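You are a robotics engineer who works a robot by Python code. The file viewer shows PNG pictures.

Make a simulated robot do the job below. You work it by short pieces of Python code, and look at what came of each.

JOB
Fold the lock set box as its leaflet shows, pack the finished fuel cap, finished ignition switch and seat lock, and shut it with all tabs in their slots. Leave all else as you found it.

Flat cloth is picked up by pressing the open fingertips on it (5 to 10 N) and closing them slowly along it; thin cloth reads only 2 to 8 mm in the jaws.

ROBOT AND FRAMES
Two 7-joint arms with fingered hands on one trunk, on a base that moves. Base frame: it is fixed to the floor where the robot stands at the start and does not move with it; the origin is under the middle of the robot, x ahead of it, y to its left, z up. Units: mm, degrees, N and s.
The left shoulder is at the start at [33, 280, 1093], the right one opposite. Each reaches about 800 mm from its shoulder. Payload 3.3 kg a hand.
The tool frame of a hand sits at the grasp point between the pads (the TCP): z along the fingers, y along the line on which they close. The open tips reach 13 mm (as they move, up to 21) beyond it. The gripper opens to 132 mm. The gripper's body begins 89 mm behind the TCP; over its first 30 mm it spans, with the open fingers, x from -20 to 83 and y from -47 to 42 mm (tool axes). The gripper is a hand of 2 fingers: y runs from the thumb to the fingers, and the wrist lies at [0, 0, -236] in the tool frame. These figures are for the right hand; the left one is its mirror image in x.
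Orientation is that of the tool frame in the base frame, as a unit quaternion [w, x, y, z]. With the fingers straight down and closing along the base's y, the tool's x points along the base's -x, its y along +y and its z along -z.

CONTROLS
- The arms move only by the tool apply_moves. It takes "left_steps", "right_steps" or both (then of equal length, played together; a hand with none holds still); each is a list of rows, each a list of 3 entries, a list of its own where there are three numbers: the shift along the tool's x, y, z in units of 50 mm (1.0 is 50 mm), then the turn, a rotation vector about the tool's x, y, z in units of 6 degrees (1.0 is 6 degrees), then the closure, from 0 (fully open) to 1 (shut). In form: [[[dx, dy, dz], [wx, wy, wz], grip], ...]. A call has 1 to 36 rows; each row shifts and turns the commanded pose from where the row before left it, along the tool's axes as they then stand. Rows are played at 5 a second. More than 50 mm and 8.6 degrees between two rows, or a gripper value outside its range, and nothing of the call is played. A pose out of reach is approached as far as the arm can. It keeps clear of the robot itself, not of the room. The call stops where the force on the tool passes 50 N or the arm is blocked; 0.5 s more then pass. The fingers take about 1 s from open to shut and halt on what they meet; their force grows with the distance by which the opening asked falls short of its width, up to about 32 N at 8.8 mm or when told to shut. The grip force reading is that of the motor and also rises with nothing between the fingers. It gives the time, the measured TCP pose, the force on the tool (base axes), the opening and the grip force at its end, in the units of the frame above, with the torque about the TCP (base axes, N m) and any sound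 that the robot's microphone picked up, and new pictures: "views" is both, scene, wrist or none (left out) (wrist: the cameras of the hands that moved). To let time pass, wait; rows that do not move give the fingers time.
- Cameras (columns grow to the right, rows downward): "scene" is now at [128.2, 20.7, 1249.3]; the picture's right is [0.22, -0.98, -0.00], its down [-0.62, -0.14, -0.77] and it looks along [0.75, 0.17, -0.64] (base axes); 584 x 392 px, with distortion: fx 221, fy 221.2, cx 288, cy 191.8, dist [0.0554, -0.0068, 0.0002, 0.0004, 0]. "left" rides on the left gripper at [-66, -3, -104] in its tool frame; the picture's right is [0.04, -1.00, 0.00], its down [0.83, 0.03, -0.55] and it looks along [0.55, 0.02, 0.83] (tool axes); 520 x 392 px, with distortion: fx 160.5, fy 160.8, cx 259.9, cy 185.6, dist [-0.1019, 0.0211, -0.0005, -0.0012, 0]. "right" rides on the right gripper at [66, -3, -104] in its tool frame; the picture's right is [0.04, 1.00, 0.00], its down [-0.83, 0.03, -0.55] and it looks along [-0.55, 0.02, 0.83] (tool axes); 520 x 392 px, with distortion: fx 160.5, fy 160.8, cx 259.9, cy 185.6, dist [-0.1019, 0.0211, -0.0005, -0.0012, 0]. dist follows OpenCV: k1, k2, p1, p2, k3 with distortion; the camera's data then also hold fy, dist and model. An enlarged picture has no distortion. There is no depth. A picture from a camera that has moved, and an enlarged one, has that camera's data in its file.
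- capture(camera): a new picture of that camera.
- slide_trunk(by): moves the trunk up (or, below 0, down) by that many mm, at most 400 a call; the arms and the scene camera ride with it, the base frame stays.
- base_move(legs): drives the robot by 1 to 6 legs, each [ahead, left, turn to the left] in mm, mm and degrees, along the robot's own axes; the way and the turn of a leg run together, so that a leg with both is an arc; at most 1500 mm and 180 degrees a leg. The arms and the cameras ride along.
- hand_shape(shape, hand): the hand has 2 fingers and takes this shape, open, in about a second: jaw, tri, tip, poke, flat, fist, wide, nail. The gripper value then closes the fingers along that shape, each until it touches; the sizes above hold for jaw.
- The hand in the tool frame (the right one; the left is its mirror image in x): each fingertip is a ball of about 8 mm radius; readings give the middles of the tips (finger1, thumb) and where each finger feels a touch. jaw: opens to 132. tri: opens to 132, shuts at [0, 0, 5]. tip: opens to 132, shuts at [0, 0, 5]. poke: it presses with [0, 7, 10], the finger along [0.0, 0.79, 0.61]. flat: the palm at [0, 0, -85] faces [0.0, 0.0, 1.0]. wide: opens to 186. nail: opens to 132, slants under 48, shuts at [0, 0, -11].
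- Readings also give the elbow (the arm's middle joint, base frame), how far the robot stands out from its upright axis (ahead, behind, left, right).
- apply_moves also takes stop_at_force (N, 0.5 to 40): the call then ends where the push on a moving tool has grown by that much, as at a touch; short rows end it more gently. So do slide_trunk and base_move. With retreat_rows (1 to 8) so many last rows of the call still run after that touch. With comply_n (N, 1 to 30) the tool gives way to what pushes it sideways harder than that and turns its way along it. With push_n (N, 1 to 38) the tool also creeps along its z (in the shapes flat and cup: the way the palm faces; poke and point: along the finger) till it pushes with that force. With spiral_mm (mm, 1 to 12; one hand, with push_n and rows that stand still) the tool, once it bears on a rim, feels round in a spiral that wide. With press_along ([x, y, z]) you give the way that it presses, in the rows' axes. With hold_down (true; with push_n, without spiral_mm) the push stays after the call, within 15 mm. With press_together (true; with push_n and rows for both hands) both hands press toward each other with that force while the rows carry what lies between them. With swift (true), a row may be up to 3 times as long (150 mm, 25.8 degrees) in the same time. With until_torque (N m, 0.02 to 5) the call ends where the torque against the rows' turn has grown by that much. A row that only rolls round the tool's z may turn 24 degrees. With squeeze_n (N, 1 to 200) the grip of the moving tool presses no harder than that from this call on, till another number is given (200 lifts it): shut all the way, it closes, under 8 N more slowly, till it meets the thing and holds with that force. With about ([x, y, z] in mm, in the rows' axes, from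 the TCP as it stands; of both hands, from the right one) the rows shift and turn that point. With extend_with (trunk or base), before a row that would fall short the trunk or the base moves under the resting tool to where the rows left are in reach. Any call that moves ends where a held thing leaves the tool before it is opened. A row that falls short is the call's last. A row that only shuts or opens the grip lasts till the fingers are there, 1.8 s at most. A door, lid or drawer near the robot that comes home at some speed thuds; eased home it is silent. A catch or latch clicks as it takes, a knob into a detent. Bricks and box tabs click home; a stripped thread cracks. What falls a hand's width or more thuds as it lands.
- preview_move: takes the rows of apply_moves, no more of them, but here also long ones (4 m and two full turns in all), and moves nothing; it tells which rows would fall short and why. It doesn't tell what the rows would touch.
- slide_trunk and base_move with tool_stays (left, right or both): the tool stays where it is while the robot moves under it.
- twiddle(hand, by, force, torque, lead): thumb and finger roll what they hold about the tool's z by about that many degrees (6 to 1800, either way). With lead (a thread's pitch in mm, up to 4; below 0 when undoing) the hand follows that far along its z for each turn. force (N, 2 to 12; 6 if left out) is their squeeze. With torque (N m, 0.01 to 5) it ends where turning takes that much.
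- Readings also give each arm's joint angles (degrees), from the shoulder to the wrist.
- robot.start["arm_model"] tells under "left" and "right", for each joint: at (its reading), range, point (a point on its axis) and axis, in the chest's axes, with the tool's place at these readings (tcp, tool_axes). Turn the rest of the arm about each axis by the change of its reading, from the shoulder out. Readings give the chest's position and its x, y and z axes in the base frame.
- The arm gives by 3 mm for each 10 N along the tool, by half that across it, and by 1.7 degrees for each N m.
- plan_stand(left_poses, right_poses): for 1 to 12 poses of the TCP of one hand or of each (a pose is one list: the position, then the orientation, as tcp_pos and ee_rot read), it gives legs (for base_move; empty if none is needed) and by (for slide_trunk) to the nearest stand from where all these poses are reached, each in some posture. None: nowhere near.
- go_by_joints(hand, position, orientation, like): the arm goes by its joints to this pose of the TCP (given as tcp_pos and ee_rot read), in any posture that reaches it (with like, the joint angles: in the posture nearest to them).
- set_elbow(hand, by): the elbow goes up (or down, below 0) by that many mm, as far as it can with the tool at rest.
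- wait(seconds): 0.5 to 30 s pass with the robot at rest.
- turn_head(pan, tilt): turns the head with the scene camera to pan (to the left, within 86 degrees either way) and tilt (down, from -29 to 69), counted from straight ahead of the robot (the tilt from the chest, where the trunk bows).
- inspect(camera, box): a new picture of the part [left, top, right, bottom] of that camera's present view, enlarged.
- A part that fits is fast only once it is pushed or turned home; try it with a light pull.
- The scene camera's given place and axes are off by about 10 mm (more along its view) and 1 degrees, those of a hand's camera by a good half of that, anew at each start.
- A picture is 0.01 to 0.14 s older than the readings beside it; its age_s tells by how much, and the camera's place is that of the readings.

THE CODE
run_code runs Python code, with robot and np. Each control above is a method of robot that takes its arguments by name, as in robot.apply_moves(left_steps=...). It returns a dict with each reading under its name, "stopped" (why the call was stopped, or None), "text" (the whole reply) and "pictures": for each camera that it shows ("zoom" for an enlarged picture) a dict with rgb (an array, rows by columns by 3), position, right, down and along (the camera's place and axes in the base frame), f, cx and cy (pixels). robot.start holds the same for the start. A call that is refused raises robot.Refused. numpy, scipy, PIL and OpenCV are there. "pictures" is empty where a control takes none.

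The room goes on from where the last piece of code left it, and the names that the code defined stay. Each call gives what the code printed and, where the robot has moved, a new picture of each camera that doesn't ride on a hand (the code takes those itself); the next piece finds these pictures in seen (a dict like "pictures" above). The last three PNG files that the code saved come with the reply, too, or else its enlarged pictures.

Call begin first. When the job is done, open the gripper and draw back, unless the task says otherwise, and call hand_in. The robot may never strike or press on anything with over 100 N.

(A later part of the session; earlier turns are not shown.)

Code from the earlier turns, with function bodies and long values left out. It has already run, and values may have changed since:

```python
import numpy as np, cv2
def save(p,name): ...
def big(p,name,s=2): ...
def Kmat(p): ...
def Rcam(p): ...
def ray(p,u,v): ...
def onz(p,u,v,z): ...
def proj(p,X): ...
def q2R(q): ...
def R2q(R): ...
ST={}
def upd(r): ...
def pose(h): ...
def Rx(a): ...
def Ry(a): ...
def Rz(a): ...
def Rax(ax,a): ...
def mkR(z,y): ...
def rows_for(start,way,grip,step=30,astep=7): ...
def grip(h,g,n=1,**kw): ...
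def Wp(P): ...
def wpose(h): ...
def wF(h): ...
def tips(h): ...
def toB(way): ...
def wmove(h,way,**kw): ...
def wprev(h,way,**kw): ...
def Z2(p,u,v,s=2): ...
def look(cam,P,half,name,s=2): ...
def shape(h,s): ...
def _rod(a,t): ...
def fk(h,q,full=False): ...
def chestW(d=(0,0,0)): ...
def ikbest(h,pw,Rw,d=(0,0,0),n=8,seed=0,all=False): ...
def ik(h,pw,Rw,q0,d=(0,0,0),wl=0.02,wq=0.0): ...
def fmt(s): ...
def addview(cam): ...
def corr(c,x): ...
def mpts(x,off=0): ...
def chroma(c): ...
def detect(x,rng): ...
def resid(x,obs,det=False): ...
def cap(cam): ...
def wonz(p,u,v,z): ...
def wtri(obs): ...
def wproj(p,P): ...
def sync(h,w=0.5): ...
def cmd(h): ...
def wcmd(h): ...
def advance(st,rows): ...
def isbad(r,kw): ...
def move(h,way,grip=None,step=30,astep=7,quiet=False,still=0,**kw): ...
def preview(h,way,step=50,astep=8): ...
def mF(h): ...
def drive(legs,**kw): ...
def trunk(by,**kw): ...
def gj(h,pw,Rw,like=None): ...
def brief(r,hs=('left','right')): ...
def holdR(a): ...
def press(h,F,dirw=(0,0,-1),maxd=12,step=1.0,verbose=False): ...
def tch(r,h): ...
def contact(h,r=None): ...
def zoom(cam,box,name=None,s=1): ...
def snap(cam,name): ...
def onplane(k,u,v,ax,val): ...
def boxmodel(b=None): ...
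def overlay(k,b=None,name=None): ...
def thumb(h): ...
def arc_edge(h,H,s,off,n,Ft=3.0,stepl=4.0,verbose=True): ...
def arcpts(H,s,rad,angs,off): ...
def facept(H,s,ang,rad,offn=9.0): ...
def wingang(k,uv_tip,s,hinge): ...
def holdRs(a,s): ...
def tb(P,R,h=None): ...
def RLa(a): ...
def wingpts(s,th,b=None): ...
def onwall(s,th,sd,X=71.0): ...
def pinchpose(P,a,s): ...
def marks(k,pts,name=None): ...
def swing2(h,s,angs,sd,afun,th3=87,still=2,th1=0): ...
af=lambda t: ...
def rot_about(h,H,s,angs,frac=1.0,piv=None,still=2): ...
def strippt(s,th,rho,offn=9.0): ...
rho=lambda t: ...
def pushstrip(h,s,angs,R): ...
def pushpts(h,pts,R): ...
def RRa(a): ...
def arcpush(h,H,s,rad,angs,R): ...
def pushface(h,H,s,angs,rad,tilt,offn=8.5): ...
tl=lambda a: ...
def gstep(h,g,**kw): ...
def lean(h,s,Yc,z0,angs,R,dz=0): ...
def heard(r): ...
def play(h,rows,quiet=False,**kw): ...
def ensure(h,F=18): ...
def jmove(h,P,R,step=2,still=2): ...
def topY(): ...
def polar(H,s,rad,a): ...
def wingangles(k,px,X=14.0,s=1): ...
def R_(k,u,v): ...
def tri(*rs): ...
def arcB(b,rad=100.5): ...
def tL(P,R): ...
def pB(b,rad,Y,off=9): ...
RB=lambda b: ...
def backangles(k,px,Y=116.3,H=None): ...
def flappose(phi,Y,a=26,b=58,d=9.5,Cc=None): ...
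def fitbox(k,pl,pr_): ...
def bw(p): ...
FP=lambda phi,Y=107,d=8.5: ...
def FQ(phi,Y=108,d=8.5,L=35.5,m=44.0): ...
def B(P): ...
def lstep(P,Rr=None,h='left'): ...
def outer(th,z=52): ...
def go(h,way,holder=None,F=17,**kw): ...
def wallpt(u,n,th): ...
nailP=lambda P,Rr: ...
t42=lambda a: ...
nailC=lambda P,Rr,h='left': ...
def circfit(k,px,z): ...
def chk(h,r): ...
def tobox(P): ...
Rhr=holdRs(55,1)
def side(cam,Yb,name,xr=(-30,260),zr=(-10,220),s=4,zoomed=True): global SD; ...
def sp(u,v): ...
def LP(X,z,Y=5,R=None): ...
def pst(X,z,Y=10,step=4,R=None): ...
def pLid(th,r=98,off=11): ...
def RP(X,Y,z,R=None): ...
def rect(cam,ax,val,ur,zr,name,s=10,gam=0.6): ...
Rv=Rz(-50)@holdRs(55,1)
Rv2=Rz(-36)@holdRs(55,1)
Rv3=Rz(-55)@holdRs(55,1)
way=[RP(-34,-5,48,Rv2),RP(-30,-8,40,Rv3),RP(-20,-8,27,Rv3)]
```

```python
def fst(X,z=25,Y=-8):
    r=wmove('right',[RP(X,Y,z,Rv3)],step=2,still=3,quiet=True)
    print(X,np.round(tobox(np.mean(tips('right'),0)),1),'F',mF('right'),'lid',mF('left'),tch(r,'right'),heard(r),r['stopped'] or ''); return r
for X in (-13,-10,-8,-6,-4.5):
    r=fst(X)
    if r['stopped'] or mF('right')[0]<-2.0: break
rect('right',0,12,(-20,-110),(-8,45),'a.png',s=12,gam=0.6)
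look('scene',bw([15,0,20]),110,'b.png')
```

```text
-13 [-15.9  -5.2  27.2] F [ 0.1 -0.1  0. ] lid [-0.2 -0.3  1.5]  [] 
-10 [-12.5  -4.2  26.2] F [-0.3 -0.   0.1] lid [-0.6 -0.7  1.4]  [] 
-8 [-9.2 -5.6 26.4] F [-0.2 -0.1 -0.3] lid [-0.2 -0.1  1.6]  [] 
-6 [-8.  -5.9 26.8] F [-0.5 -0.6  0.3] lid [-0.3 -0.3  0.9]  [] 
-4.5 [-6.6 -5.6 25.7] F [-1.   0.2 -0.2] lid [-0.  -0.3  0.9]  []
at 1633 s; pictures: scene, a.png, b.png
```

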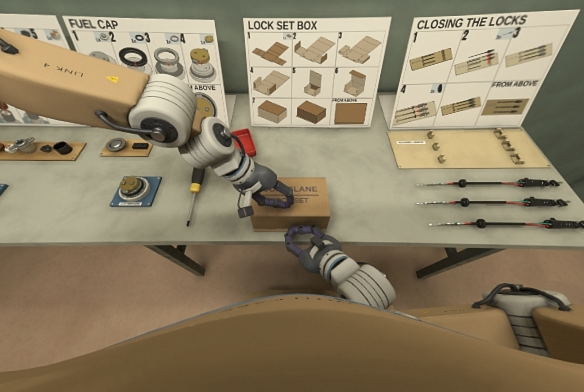

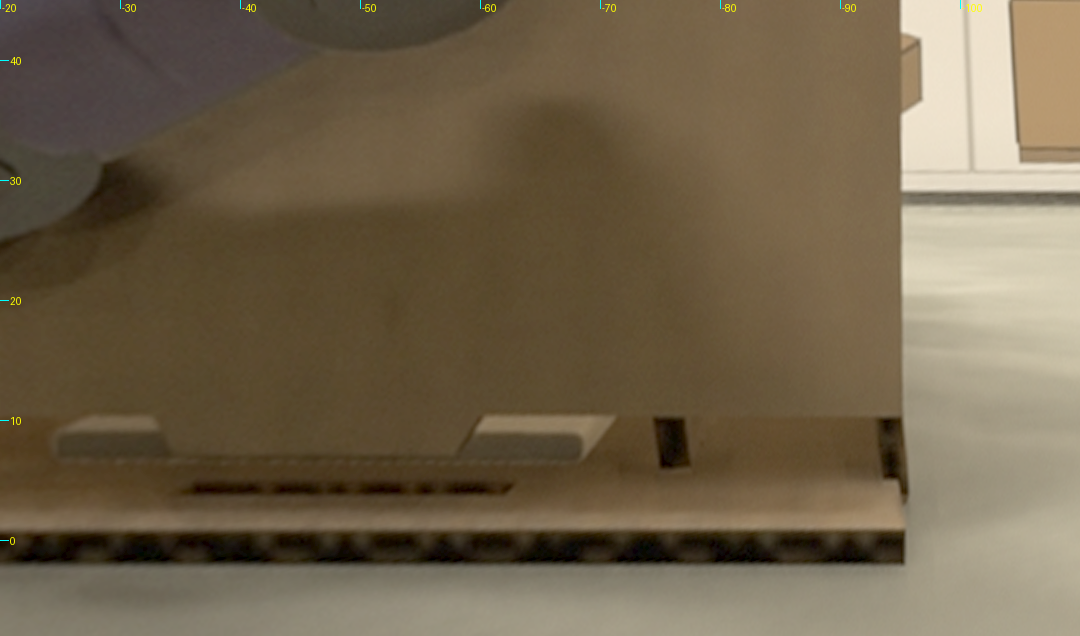

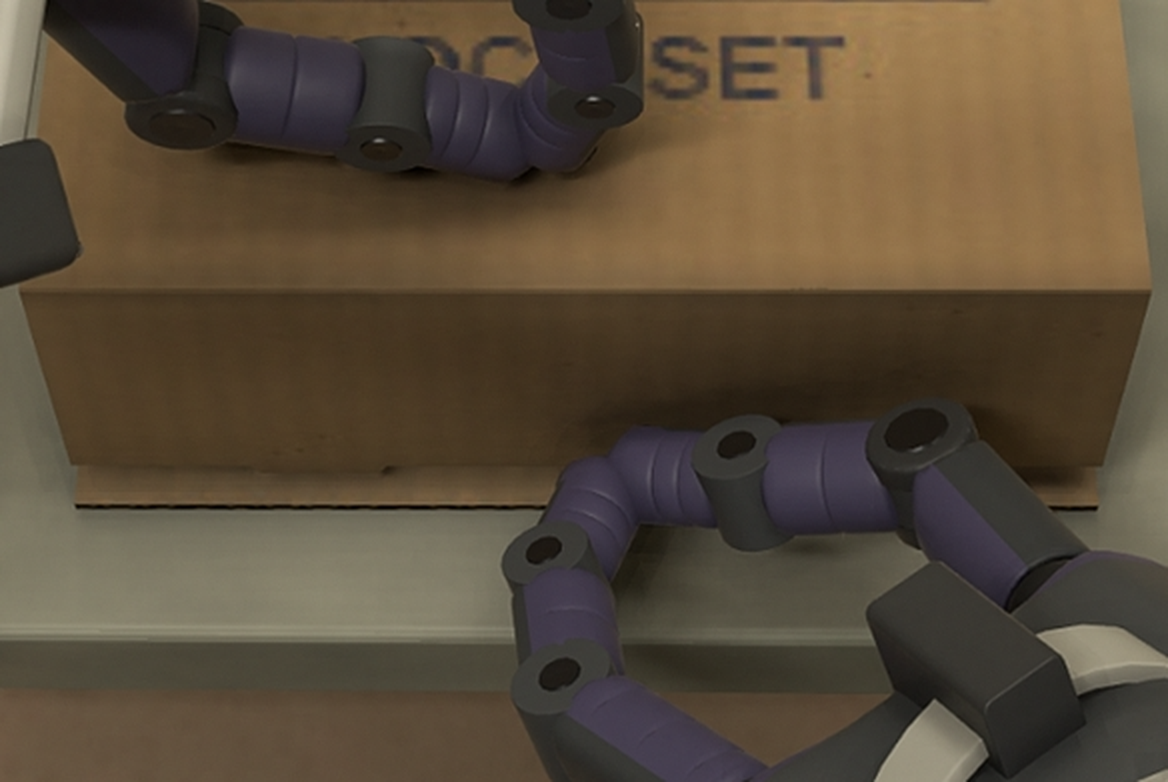

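```python
print('lip',tobox(onplane('b',200,504,2,3)),'flap edge',tobox(onplane('b',200,465,2,9.3)),'tab',tobox(onplane('b',330,472,2,6.1)))
for X in (-3.5,-2.5):
    r=fst(X)
    if r['stopped'] or mF('right')[0]<-2.2: break
rect('right',0,12,(-20,-110),(-8,45),'a.png',s=12,gam=0.6)
look('scene',bw([10,65,10]),45,'b.png')
look('scene',bw([10,-80,10]),45,'c.png')
```

```text
lip [-0.3 72.6  3. ] flap edge [ 5.  72.3  9.3] tab [ 4.9 48.1  6.1]
-3.5 [-5.6 -4.4 25.6] F [-0.5  0.4  0.4] lid [ 0.2 -0.4  0.5]  [] 
-2.5 [-4.5 -5.7 27.2] F [-1.  -0.2 -0.5] lid [-0.  -0.4  0.7]  []
at 1635 s; pictures: scene, a.png, b.png, c.png
```

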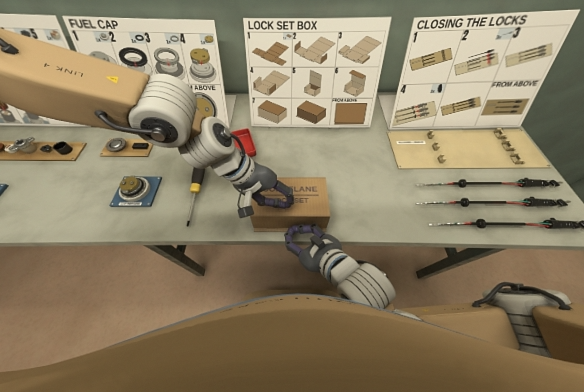

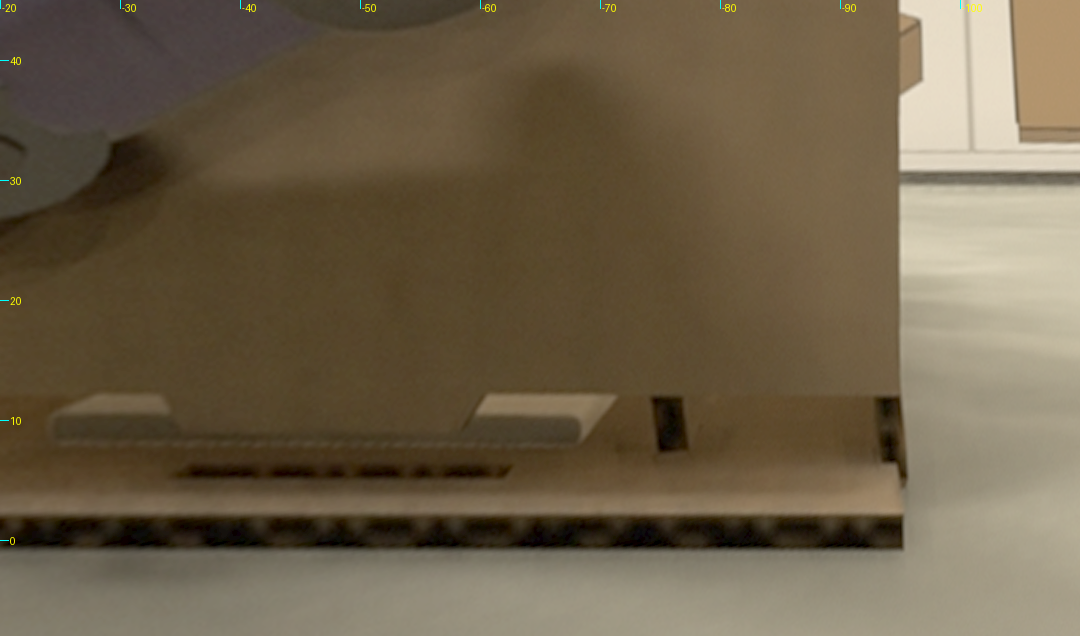

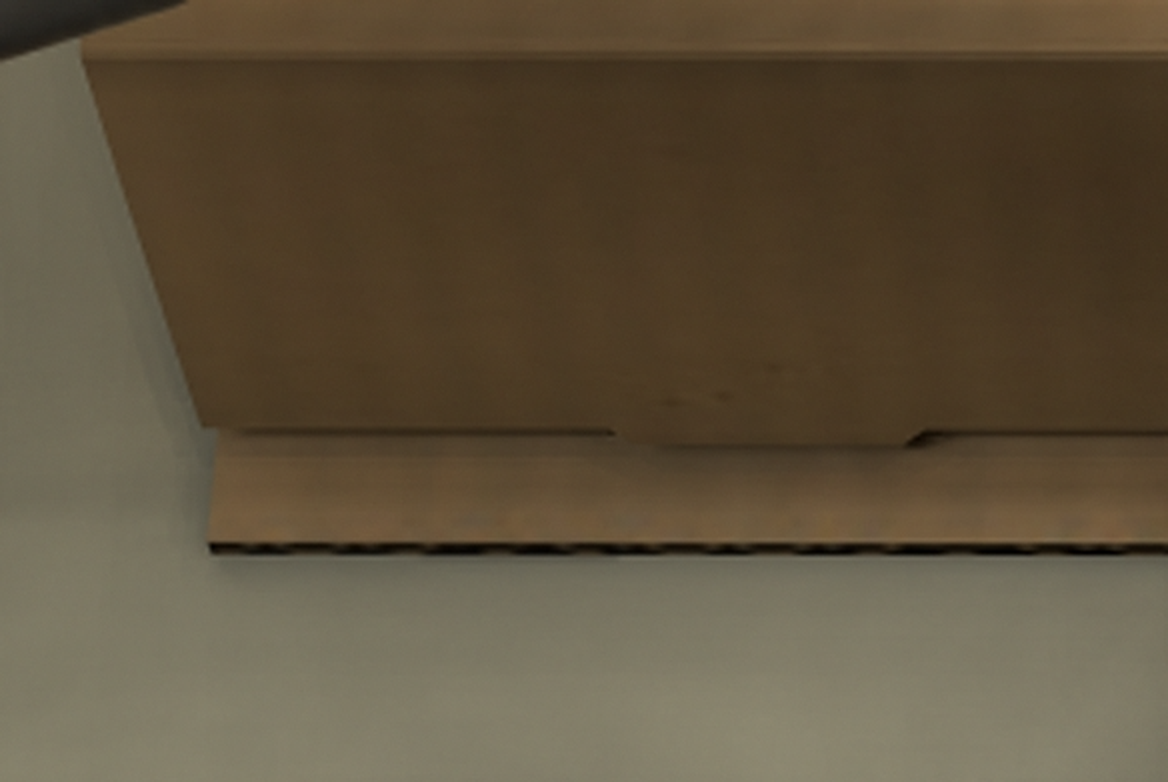

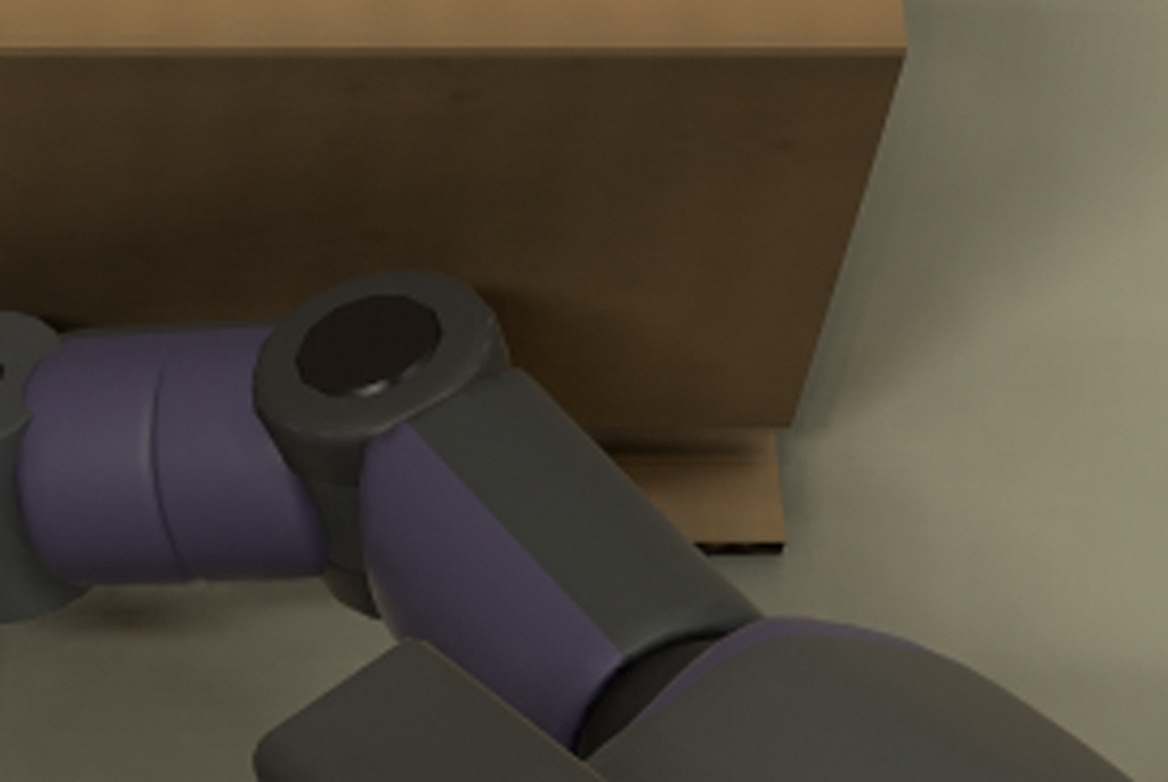

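```python
for X in (-1.5,-0.5,0.4):
    r=fst(X)
    if r['stopped'] or mF('right')[0]<-2.5: break
rect('right',0,12,(-20,-110),(-8,45),'a.png',s=12,gam=0.6)
look('scene',bw([10,65,10]),45,'b.png')
```

```text
-1.5 [-4.9 -5.6 27.2] F [-1.1 -0.1 -0.3] lid [0.1 0.1 1. ]  [] 
-0.5 [-2.4 -6.  26.5] F [-0.7  0.6  0.1] lid [0.2 0.2 0.7]  [] 
0.4 [-2.7 -5.  27. ] F [-1.2  0.2 -0. ] lid [ 0.1 -0.   0.4]  []
at 1638 s; pictures: scene, a.png, b.png
```

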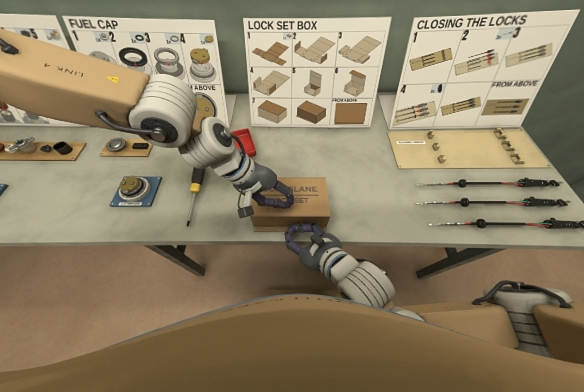

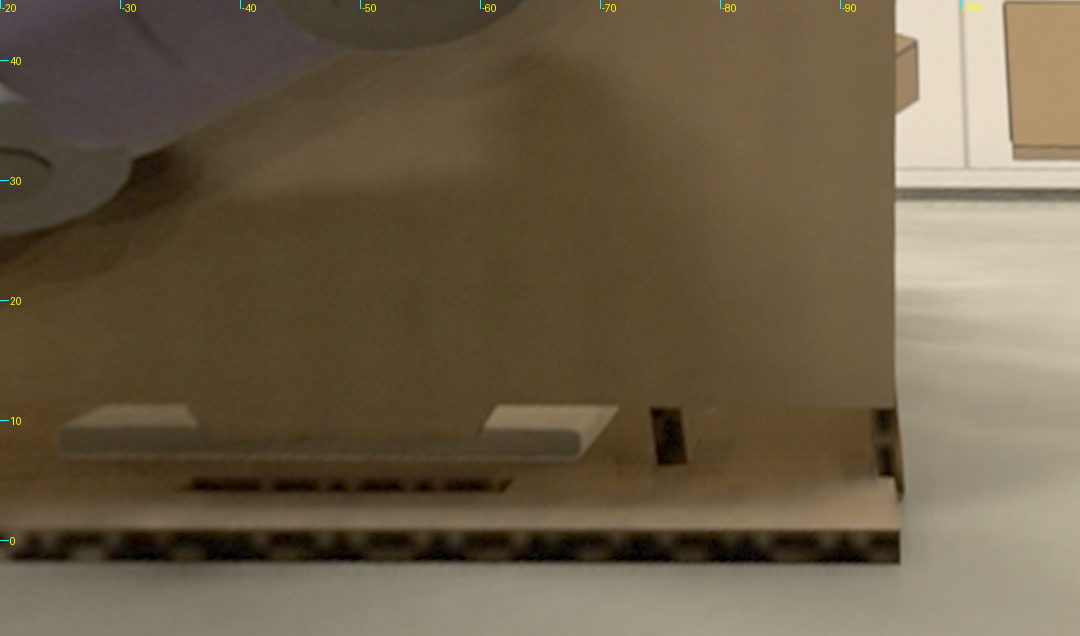

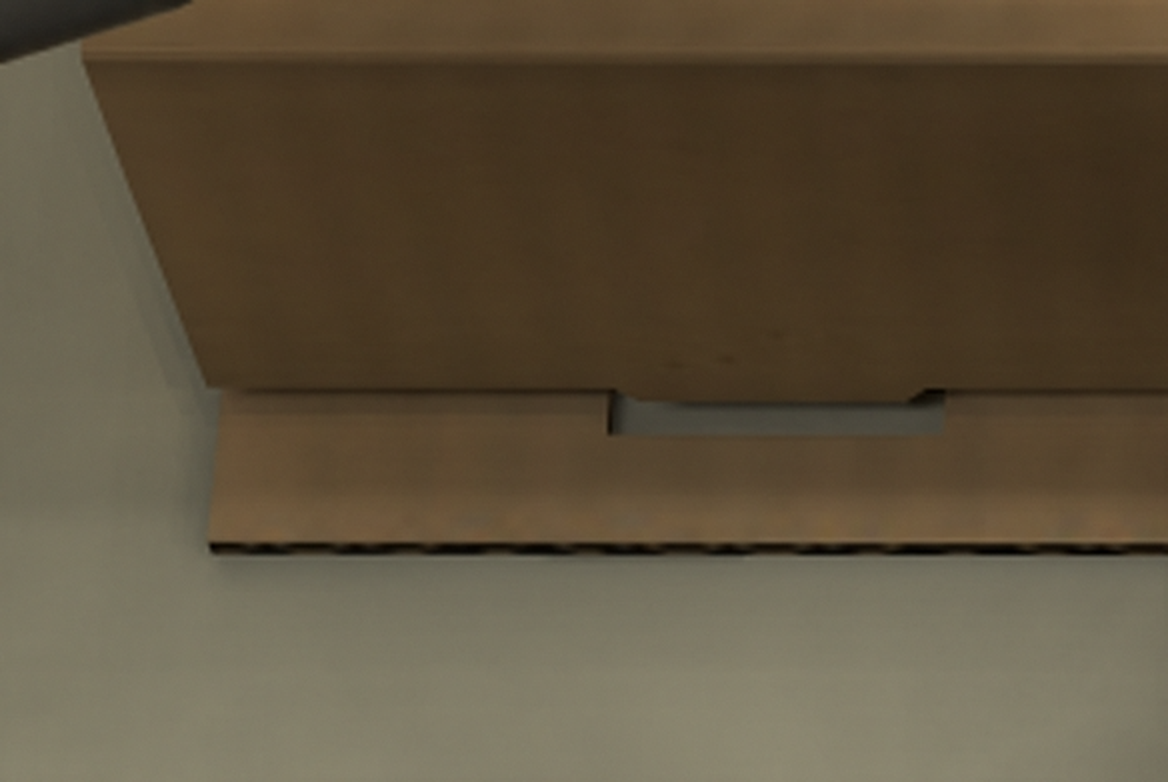

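```python
for z in (81,79.5,78,77,76,75,74):
    r=pst(35.6,z,step=1.5)
    if r['stopped'] or mF('left')[2]>7 or heard(r): break
rect('right',0,12,(-20,-110),(-8,45),'a.png',s=12,gam=0.6)
look('scene',bw([10,65,10]),45,'b.png')
```

```text
(35.6, 81) [34.4 12.4 83.9] F [-0.5  0.   1.7] hold [-0.7 -0.4 -0.3] [] 
(35.6, 79.5) [36.3 11.8 80.4] F [-0.3  0.4  1.2] hold [-0.3  0.2 -0.5] [] 
  >> ['heard: click, click']
(35.6, 78) [35.4 12.8 77.9] F [-0.2 -0.   1.6] hold [-0.5 -0.2 -0.4] ['heard: click, click']
at 1640 s; pictures: scene, a.png, b.png
```

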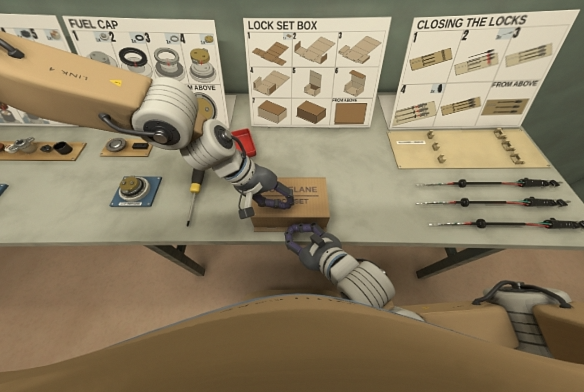

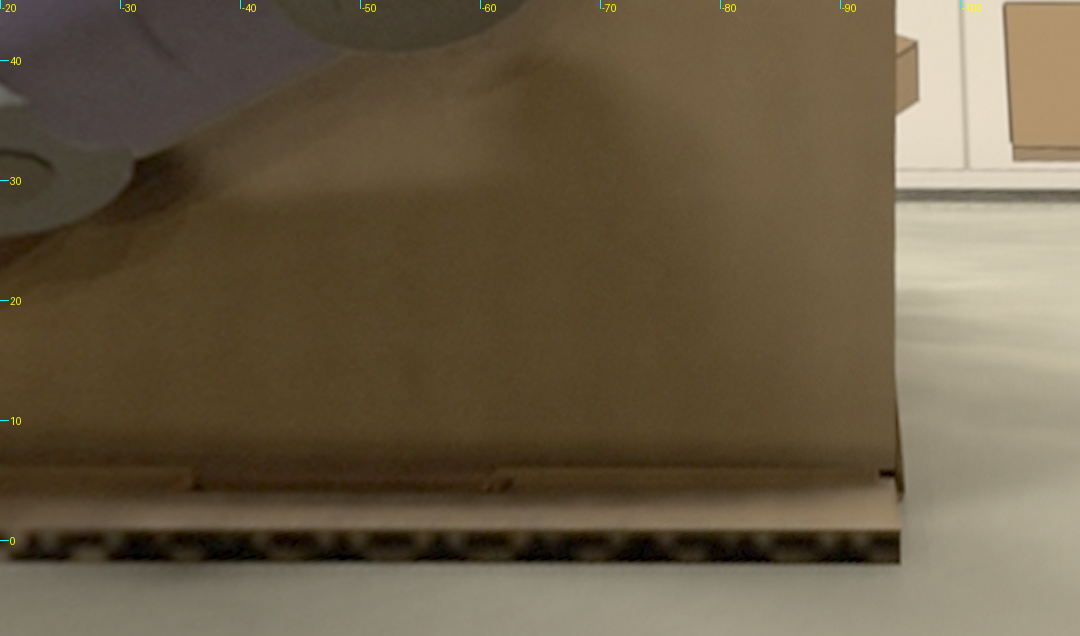

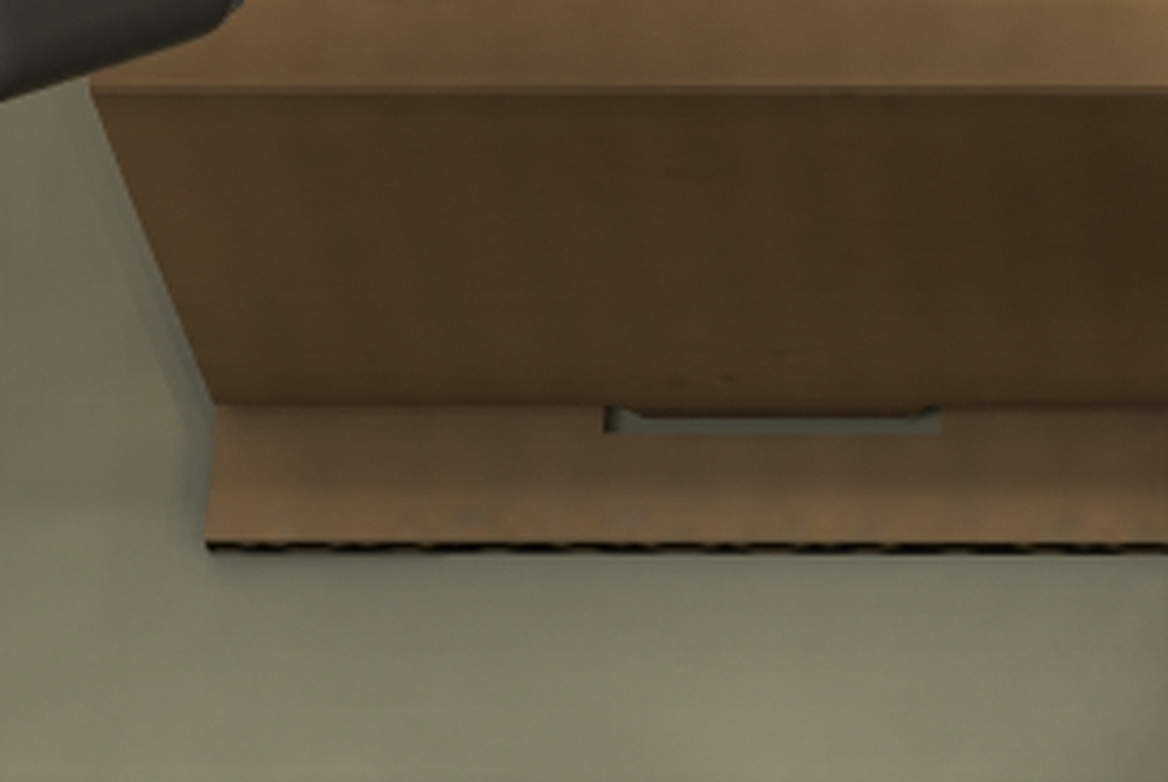

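```python
for X in (-2,-6): r=fst(X)
go('right',[RP(-22,-12,30,Rv3)],step=6)
for z in (77,76,75.2,74.5,73.8):
    r=pst(35.6,z,step=1.5)
    if r['stopped'] or mF('left')[2]>6: break
r=robot.wait(seconds=8); upd(r); print(mF('left'),heard(r))
rect('right',0,12,(-20,-110),(-8,45),'a.png',s=12,gam=0.6)
look('scene',bw([10,65,10]),45,'b.png')
```

```text
-2 [-4.4 -6.5 26.3] F [-0.2  0.  -0.1] lid [ 0.1 -0.2  1.6]  [] 
-6 [-6.9 -6.1 27.9] F [ 0.   0.1 -0.1] lid [-0.1  0.1  1.7]  [] 
(35.6, 77) [35.5 12.6 80.7] F [-0.4  0.9  5.1] hold [-0.9  0.  -0.1] [] 
(35.6, 76) [35.5 12.6 80.5] F [-0.6  1.6  5.9] hold [ 0.1 -0.   0.2] [] 
(35.6, 75.2) [35.5 12.5 80.4] F [-0.7  2.1  5.9] hold [ 0.2 -0.1 -0.3] [] 
(35.6, 74.5) [35.8 12.5 79.6] F [-0.7  2.5  7.4] hold [0.2 0.1 0.4] [] 
[-0.8  2.7  7.2] []
at 1654 s; pictures: scene, a.png, b.png
```

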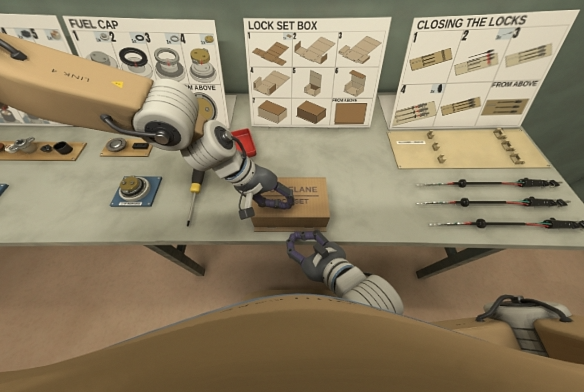

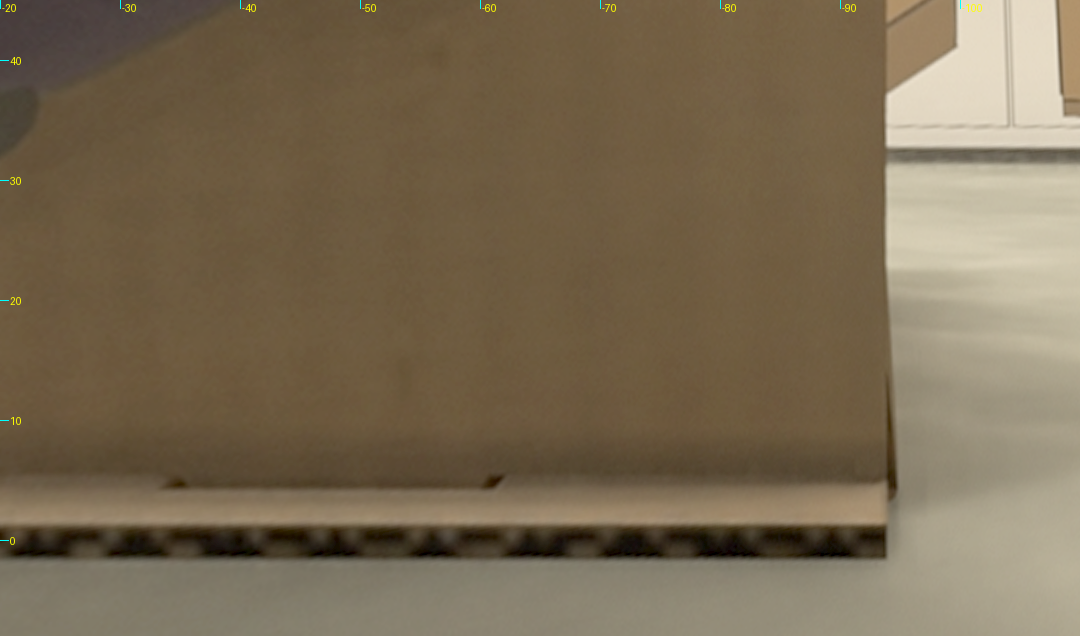

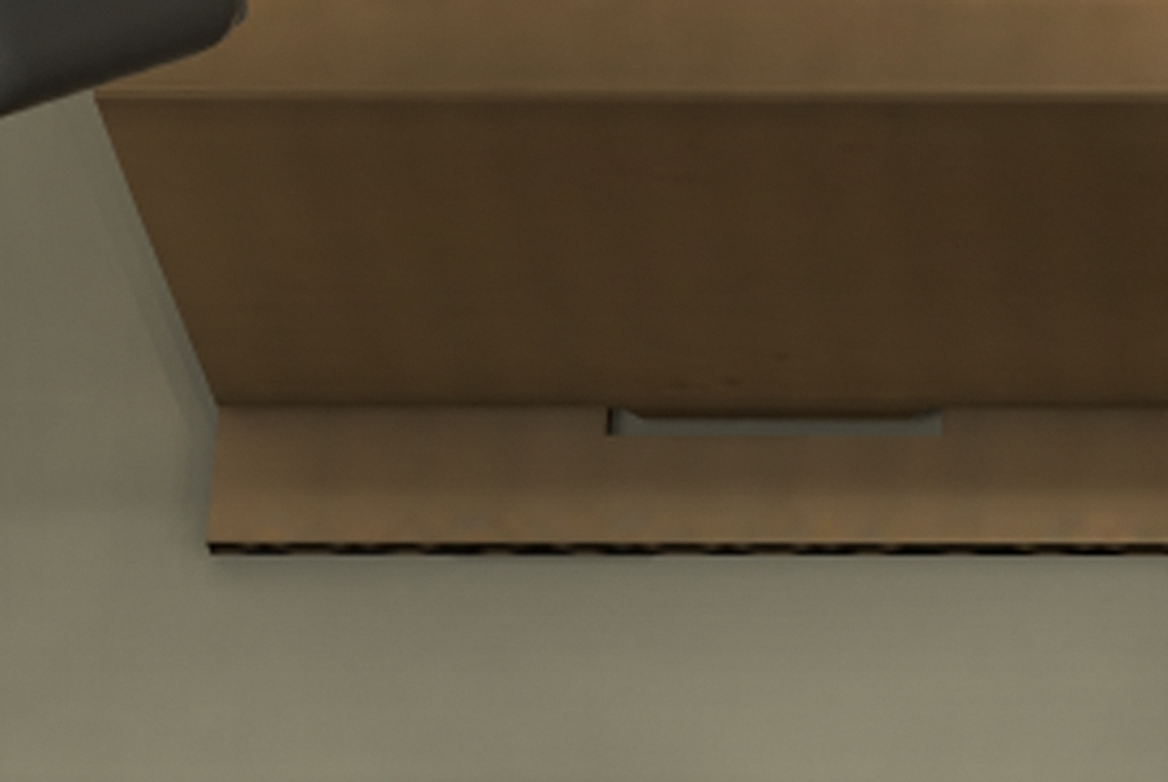

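```python
for z in (76,77.5,79,81,84,90):
    r=pst(35.6,z,step=1.5)
go('left',[LP(33,130,30),LP(30,170,150)],step=15)
r=robot.wait(seconds=3); upd(r); print(heard(r))
rect('right',0,12,(-20,-110),(-8,45),'a.png',s=12,gam=0.6)
look('scene',bw([10,65,10]),45,'b.png')
look('scene',bw([50,0,35]),140,'c.png')
```

```text
(35.6, 76) [35.9 12.3 79.6] F [-0.6  1.9  4.4] hold [-0.2 -0.7 -0.4] [] 
(35.6, 77.5) [35.7 10.7 79.9] F [-0.3  0.   0.1] hold [ 0.1 -0.2  0.3] [] 
(35.6, 79) [35.9 11.1 82.1] F [-0.3  0.4 -0. ] hold [-0.   0.1 -0.1] [] 
(35.6, 81) [37.2 11.3 85. ] F [ 0.1 -0.1  0.1] hold [-0.   0.5  0.1] [] 
(35.6, 84) [36.  11.  87.8] F [0.1 0.2 0.1] hold [-0.   0.4  0.1] [] 
(35.6, 90) [35.5 11.  93.7] F [ 0.2  0.2 -0.2] hold [-0.4  0.3  0.2] [] 
[]
at 1666 s; pictures: scene, a.png, b.png, c.png
```

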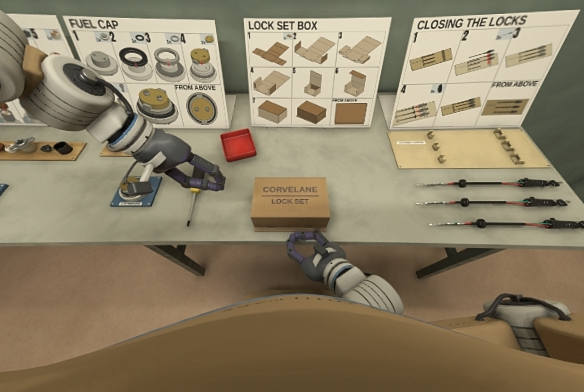

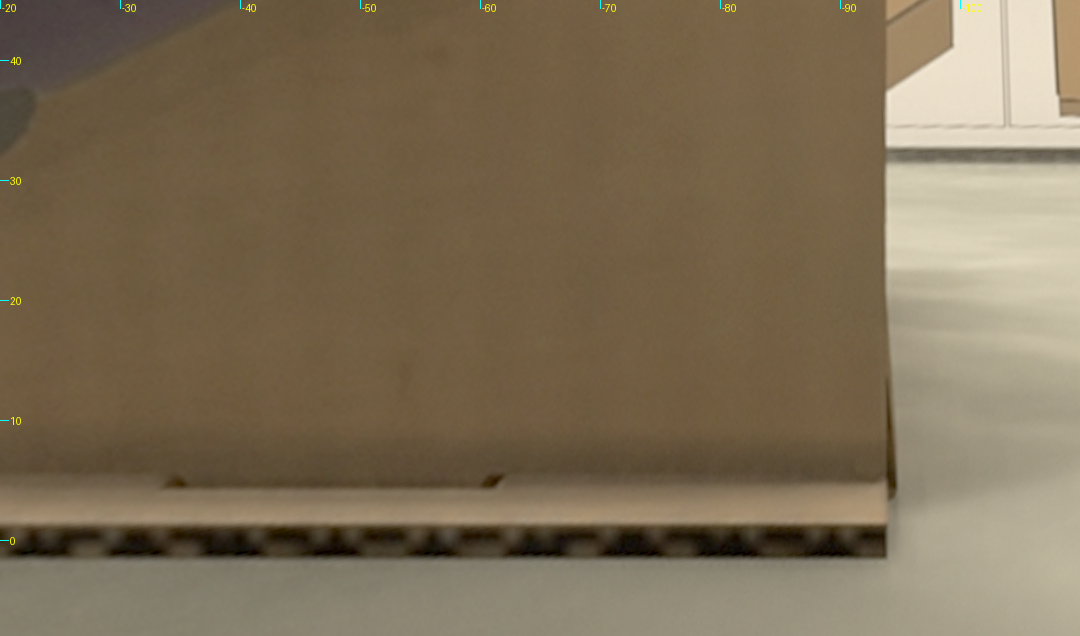

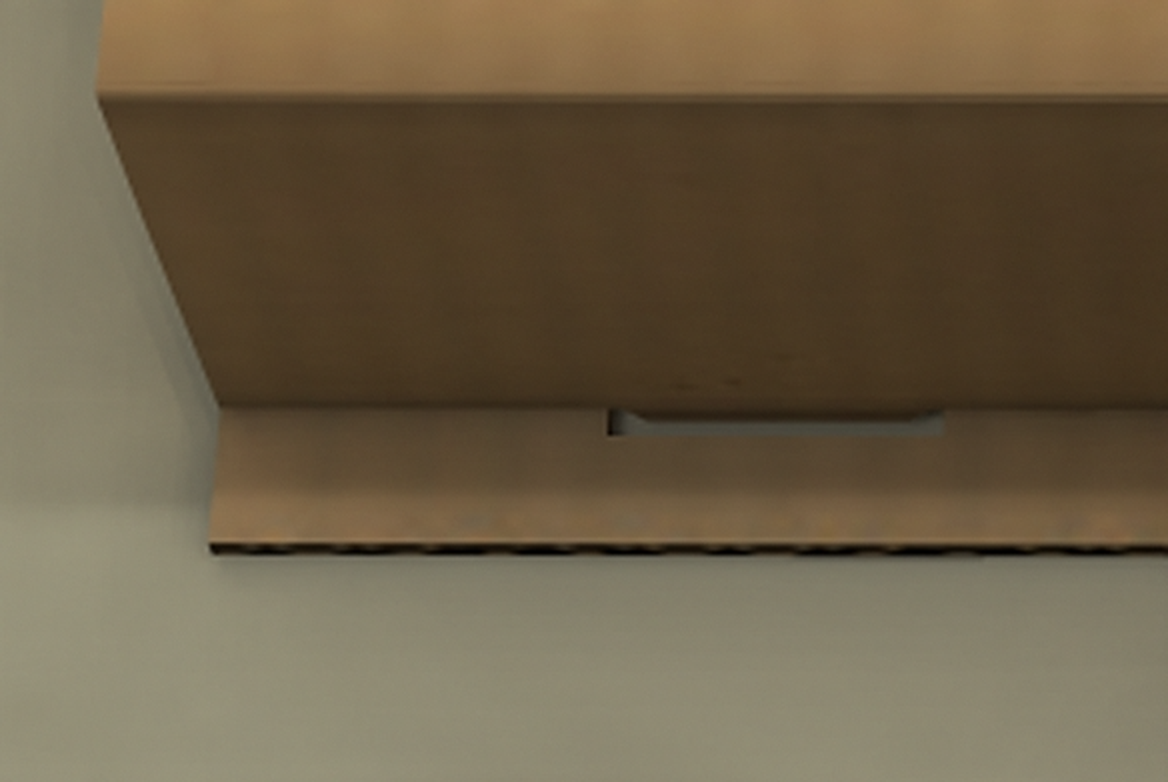

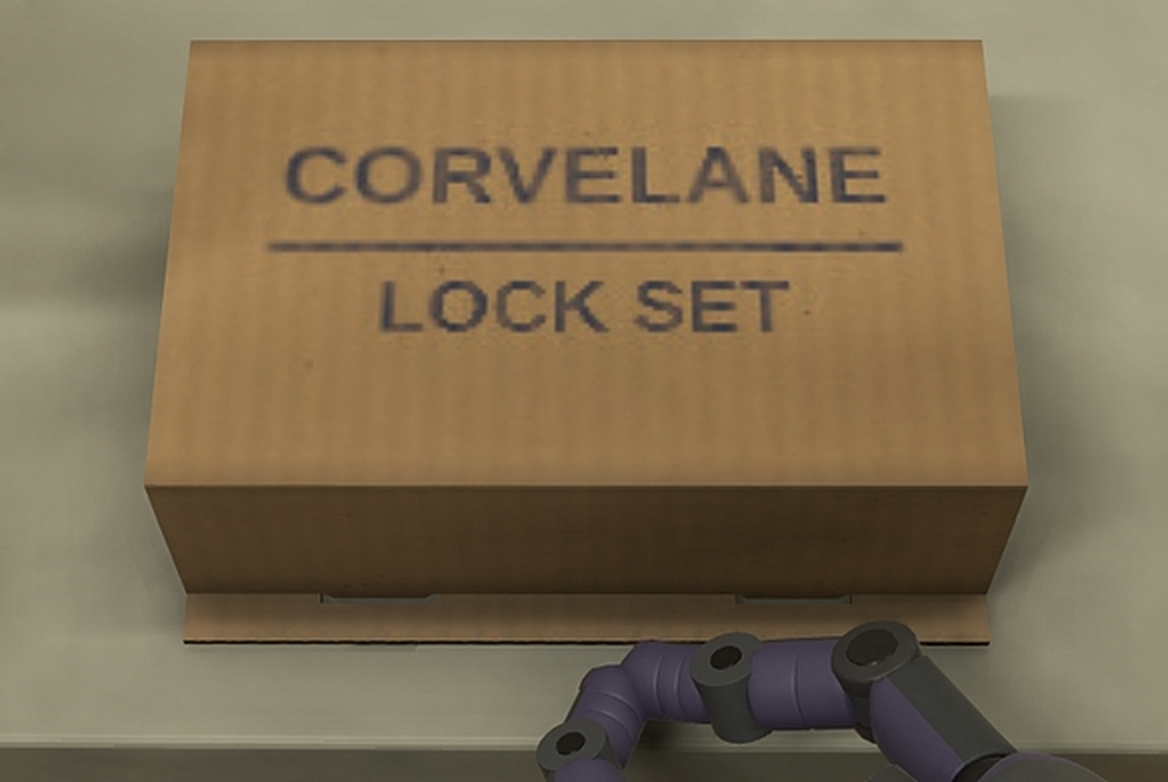

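```python
go('right',[RP(-40,-30,55,Rv3),RP(-30,-130,80,Rz(-25)@Rhr),RP(60,-135,95,Rhr)],step=18,astep=5)
Rhl_=holdRs(55,-1)
way=[LP(60,150,150,Rz(0)@holdRs(35,-1)),LP(65,98,135,Rhl_)]
wprev('left',way)
go('left',way,step=18,astep=5)
rect('right',1,-92,(-10,145),(-8,85),'a.png',s=7.5,gam=0.7)
rect('left',1,94,(145,-10),(-8,85),'b.png',s=7.5,gam=0.7)
```

```text
every row is in reach
left fingertips at the last pose, as now bent (base frame): [[641.0, 239.0, 898.0], [650.0, 242.0, 899.0]]
at 1676 s; pictures: scene, a.png, b.png
```

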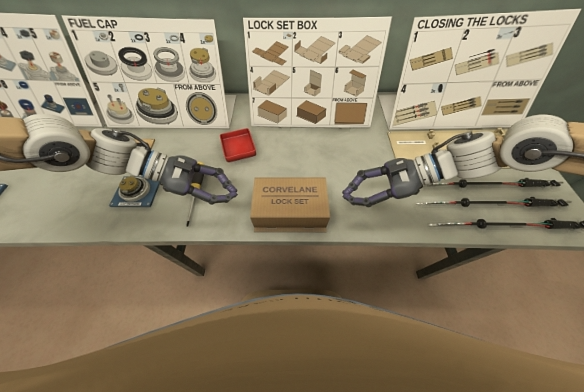

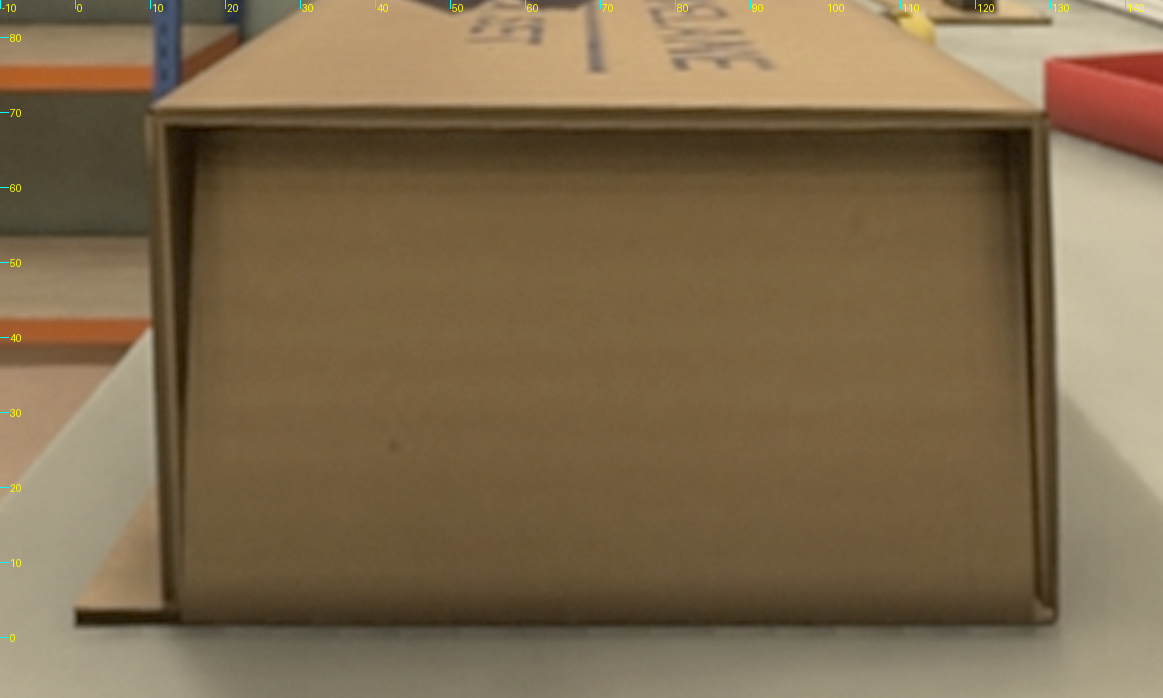

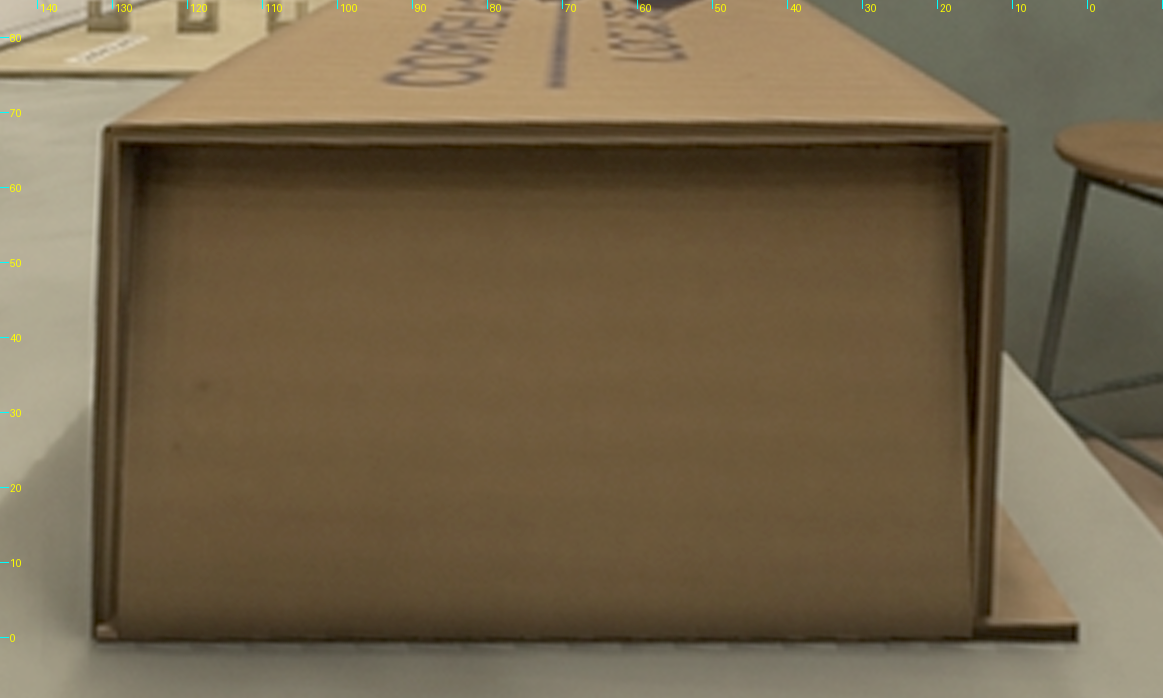

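```python
wl=[LP(50,170,190,holdRs(35,-1)),([0,330,240],RLa(20),1.0)]
wr=[RP(45,-190,170,holdRs(35,1)),([0,-280,240],RRa(20),1.0)]
wprev('left',wl); wprev('right',wr)
go('left',wl,step=25); go('right',wr,step=25)
grip('left',0.0,n=6,quiet=True); grip('right',0.0,n=6,quiet=True)
r=robot.wait(seconds=15); upd(r); print(heard(r),ST['left_width'],ST['right_width'],wpose('left')[0],wpose('right')[0],mF('left'),mF('right'))
look('scene',bw([50,0,35]),140,'a.png')
look('scene',[180,330,20],260,'b.png')
look('scene',[180,-400,20],300,'c.png')
```

```text
every row is in reach
left fingertips at the last pose, as now bent (base frame): [[566.0, 392.0, 1037.0], [566.0, 402.0, 1037.0]]
every row is in reach
right fingertips at the last pose, as now bent (base frame): [[609.0, -201.0, 1039.0], [609.0, -211.0, 1038.0]]
[] 131.6 131.1 [ -0.3 331.  239.3] [   0.9 -280.8  240.9] [ 0.1 -0.  -0. ] [ 0. -0. -0.]
at 1704 s; pictures: scene, a.png, b.png, c.png
```

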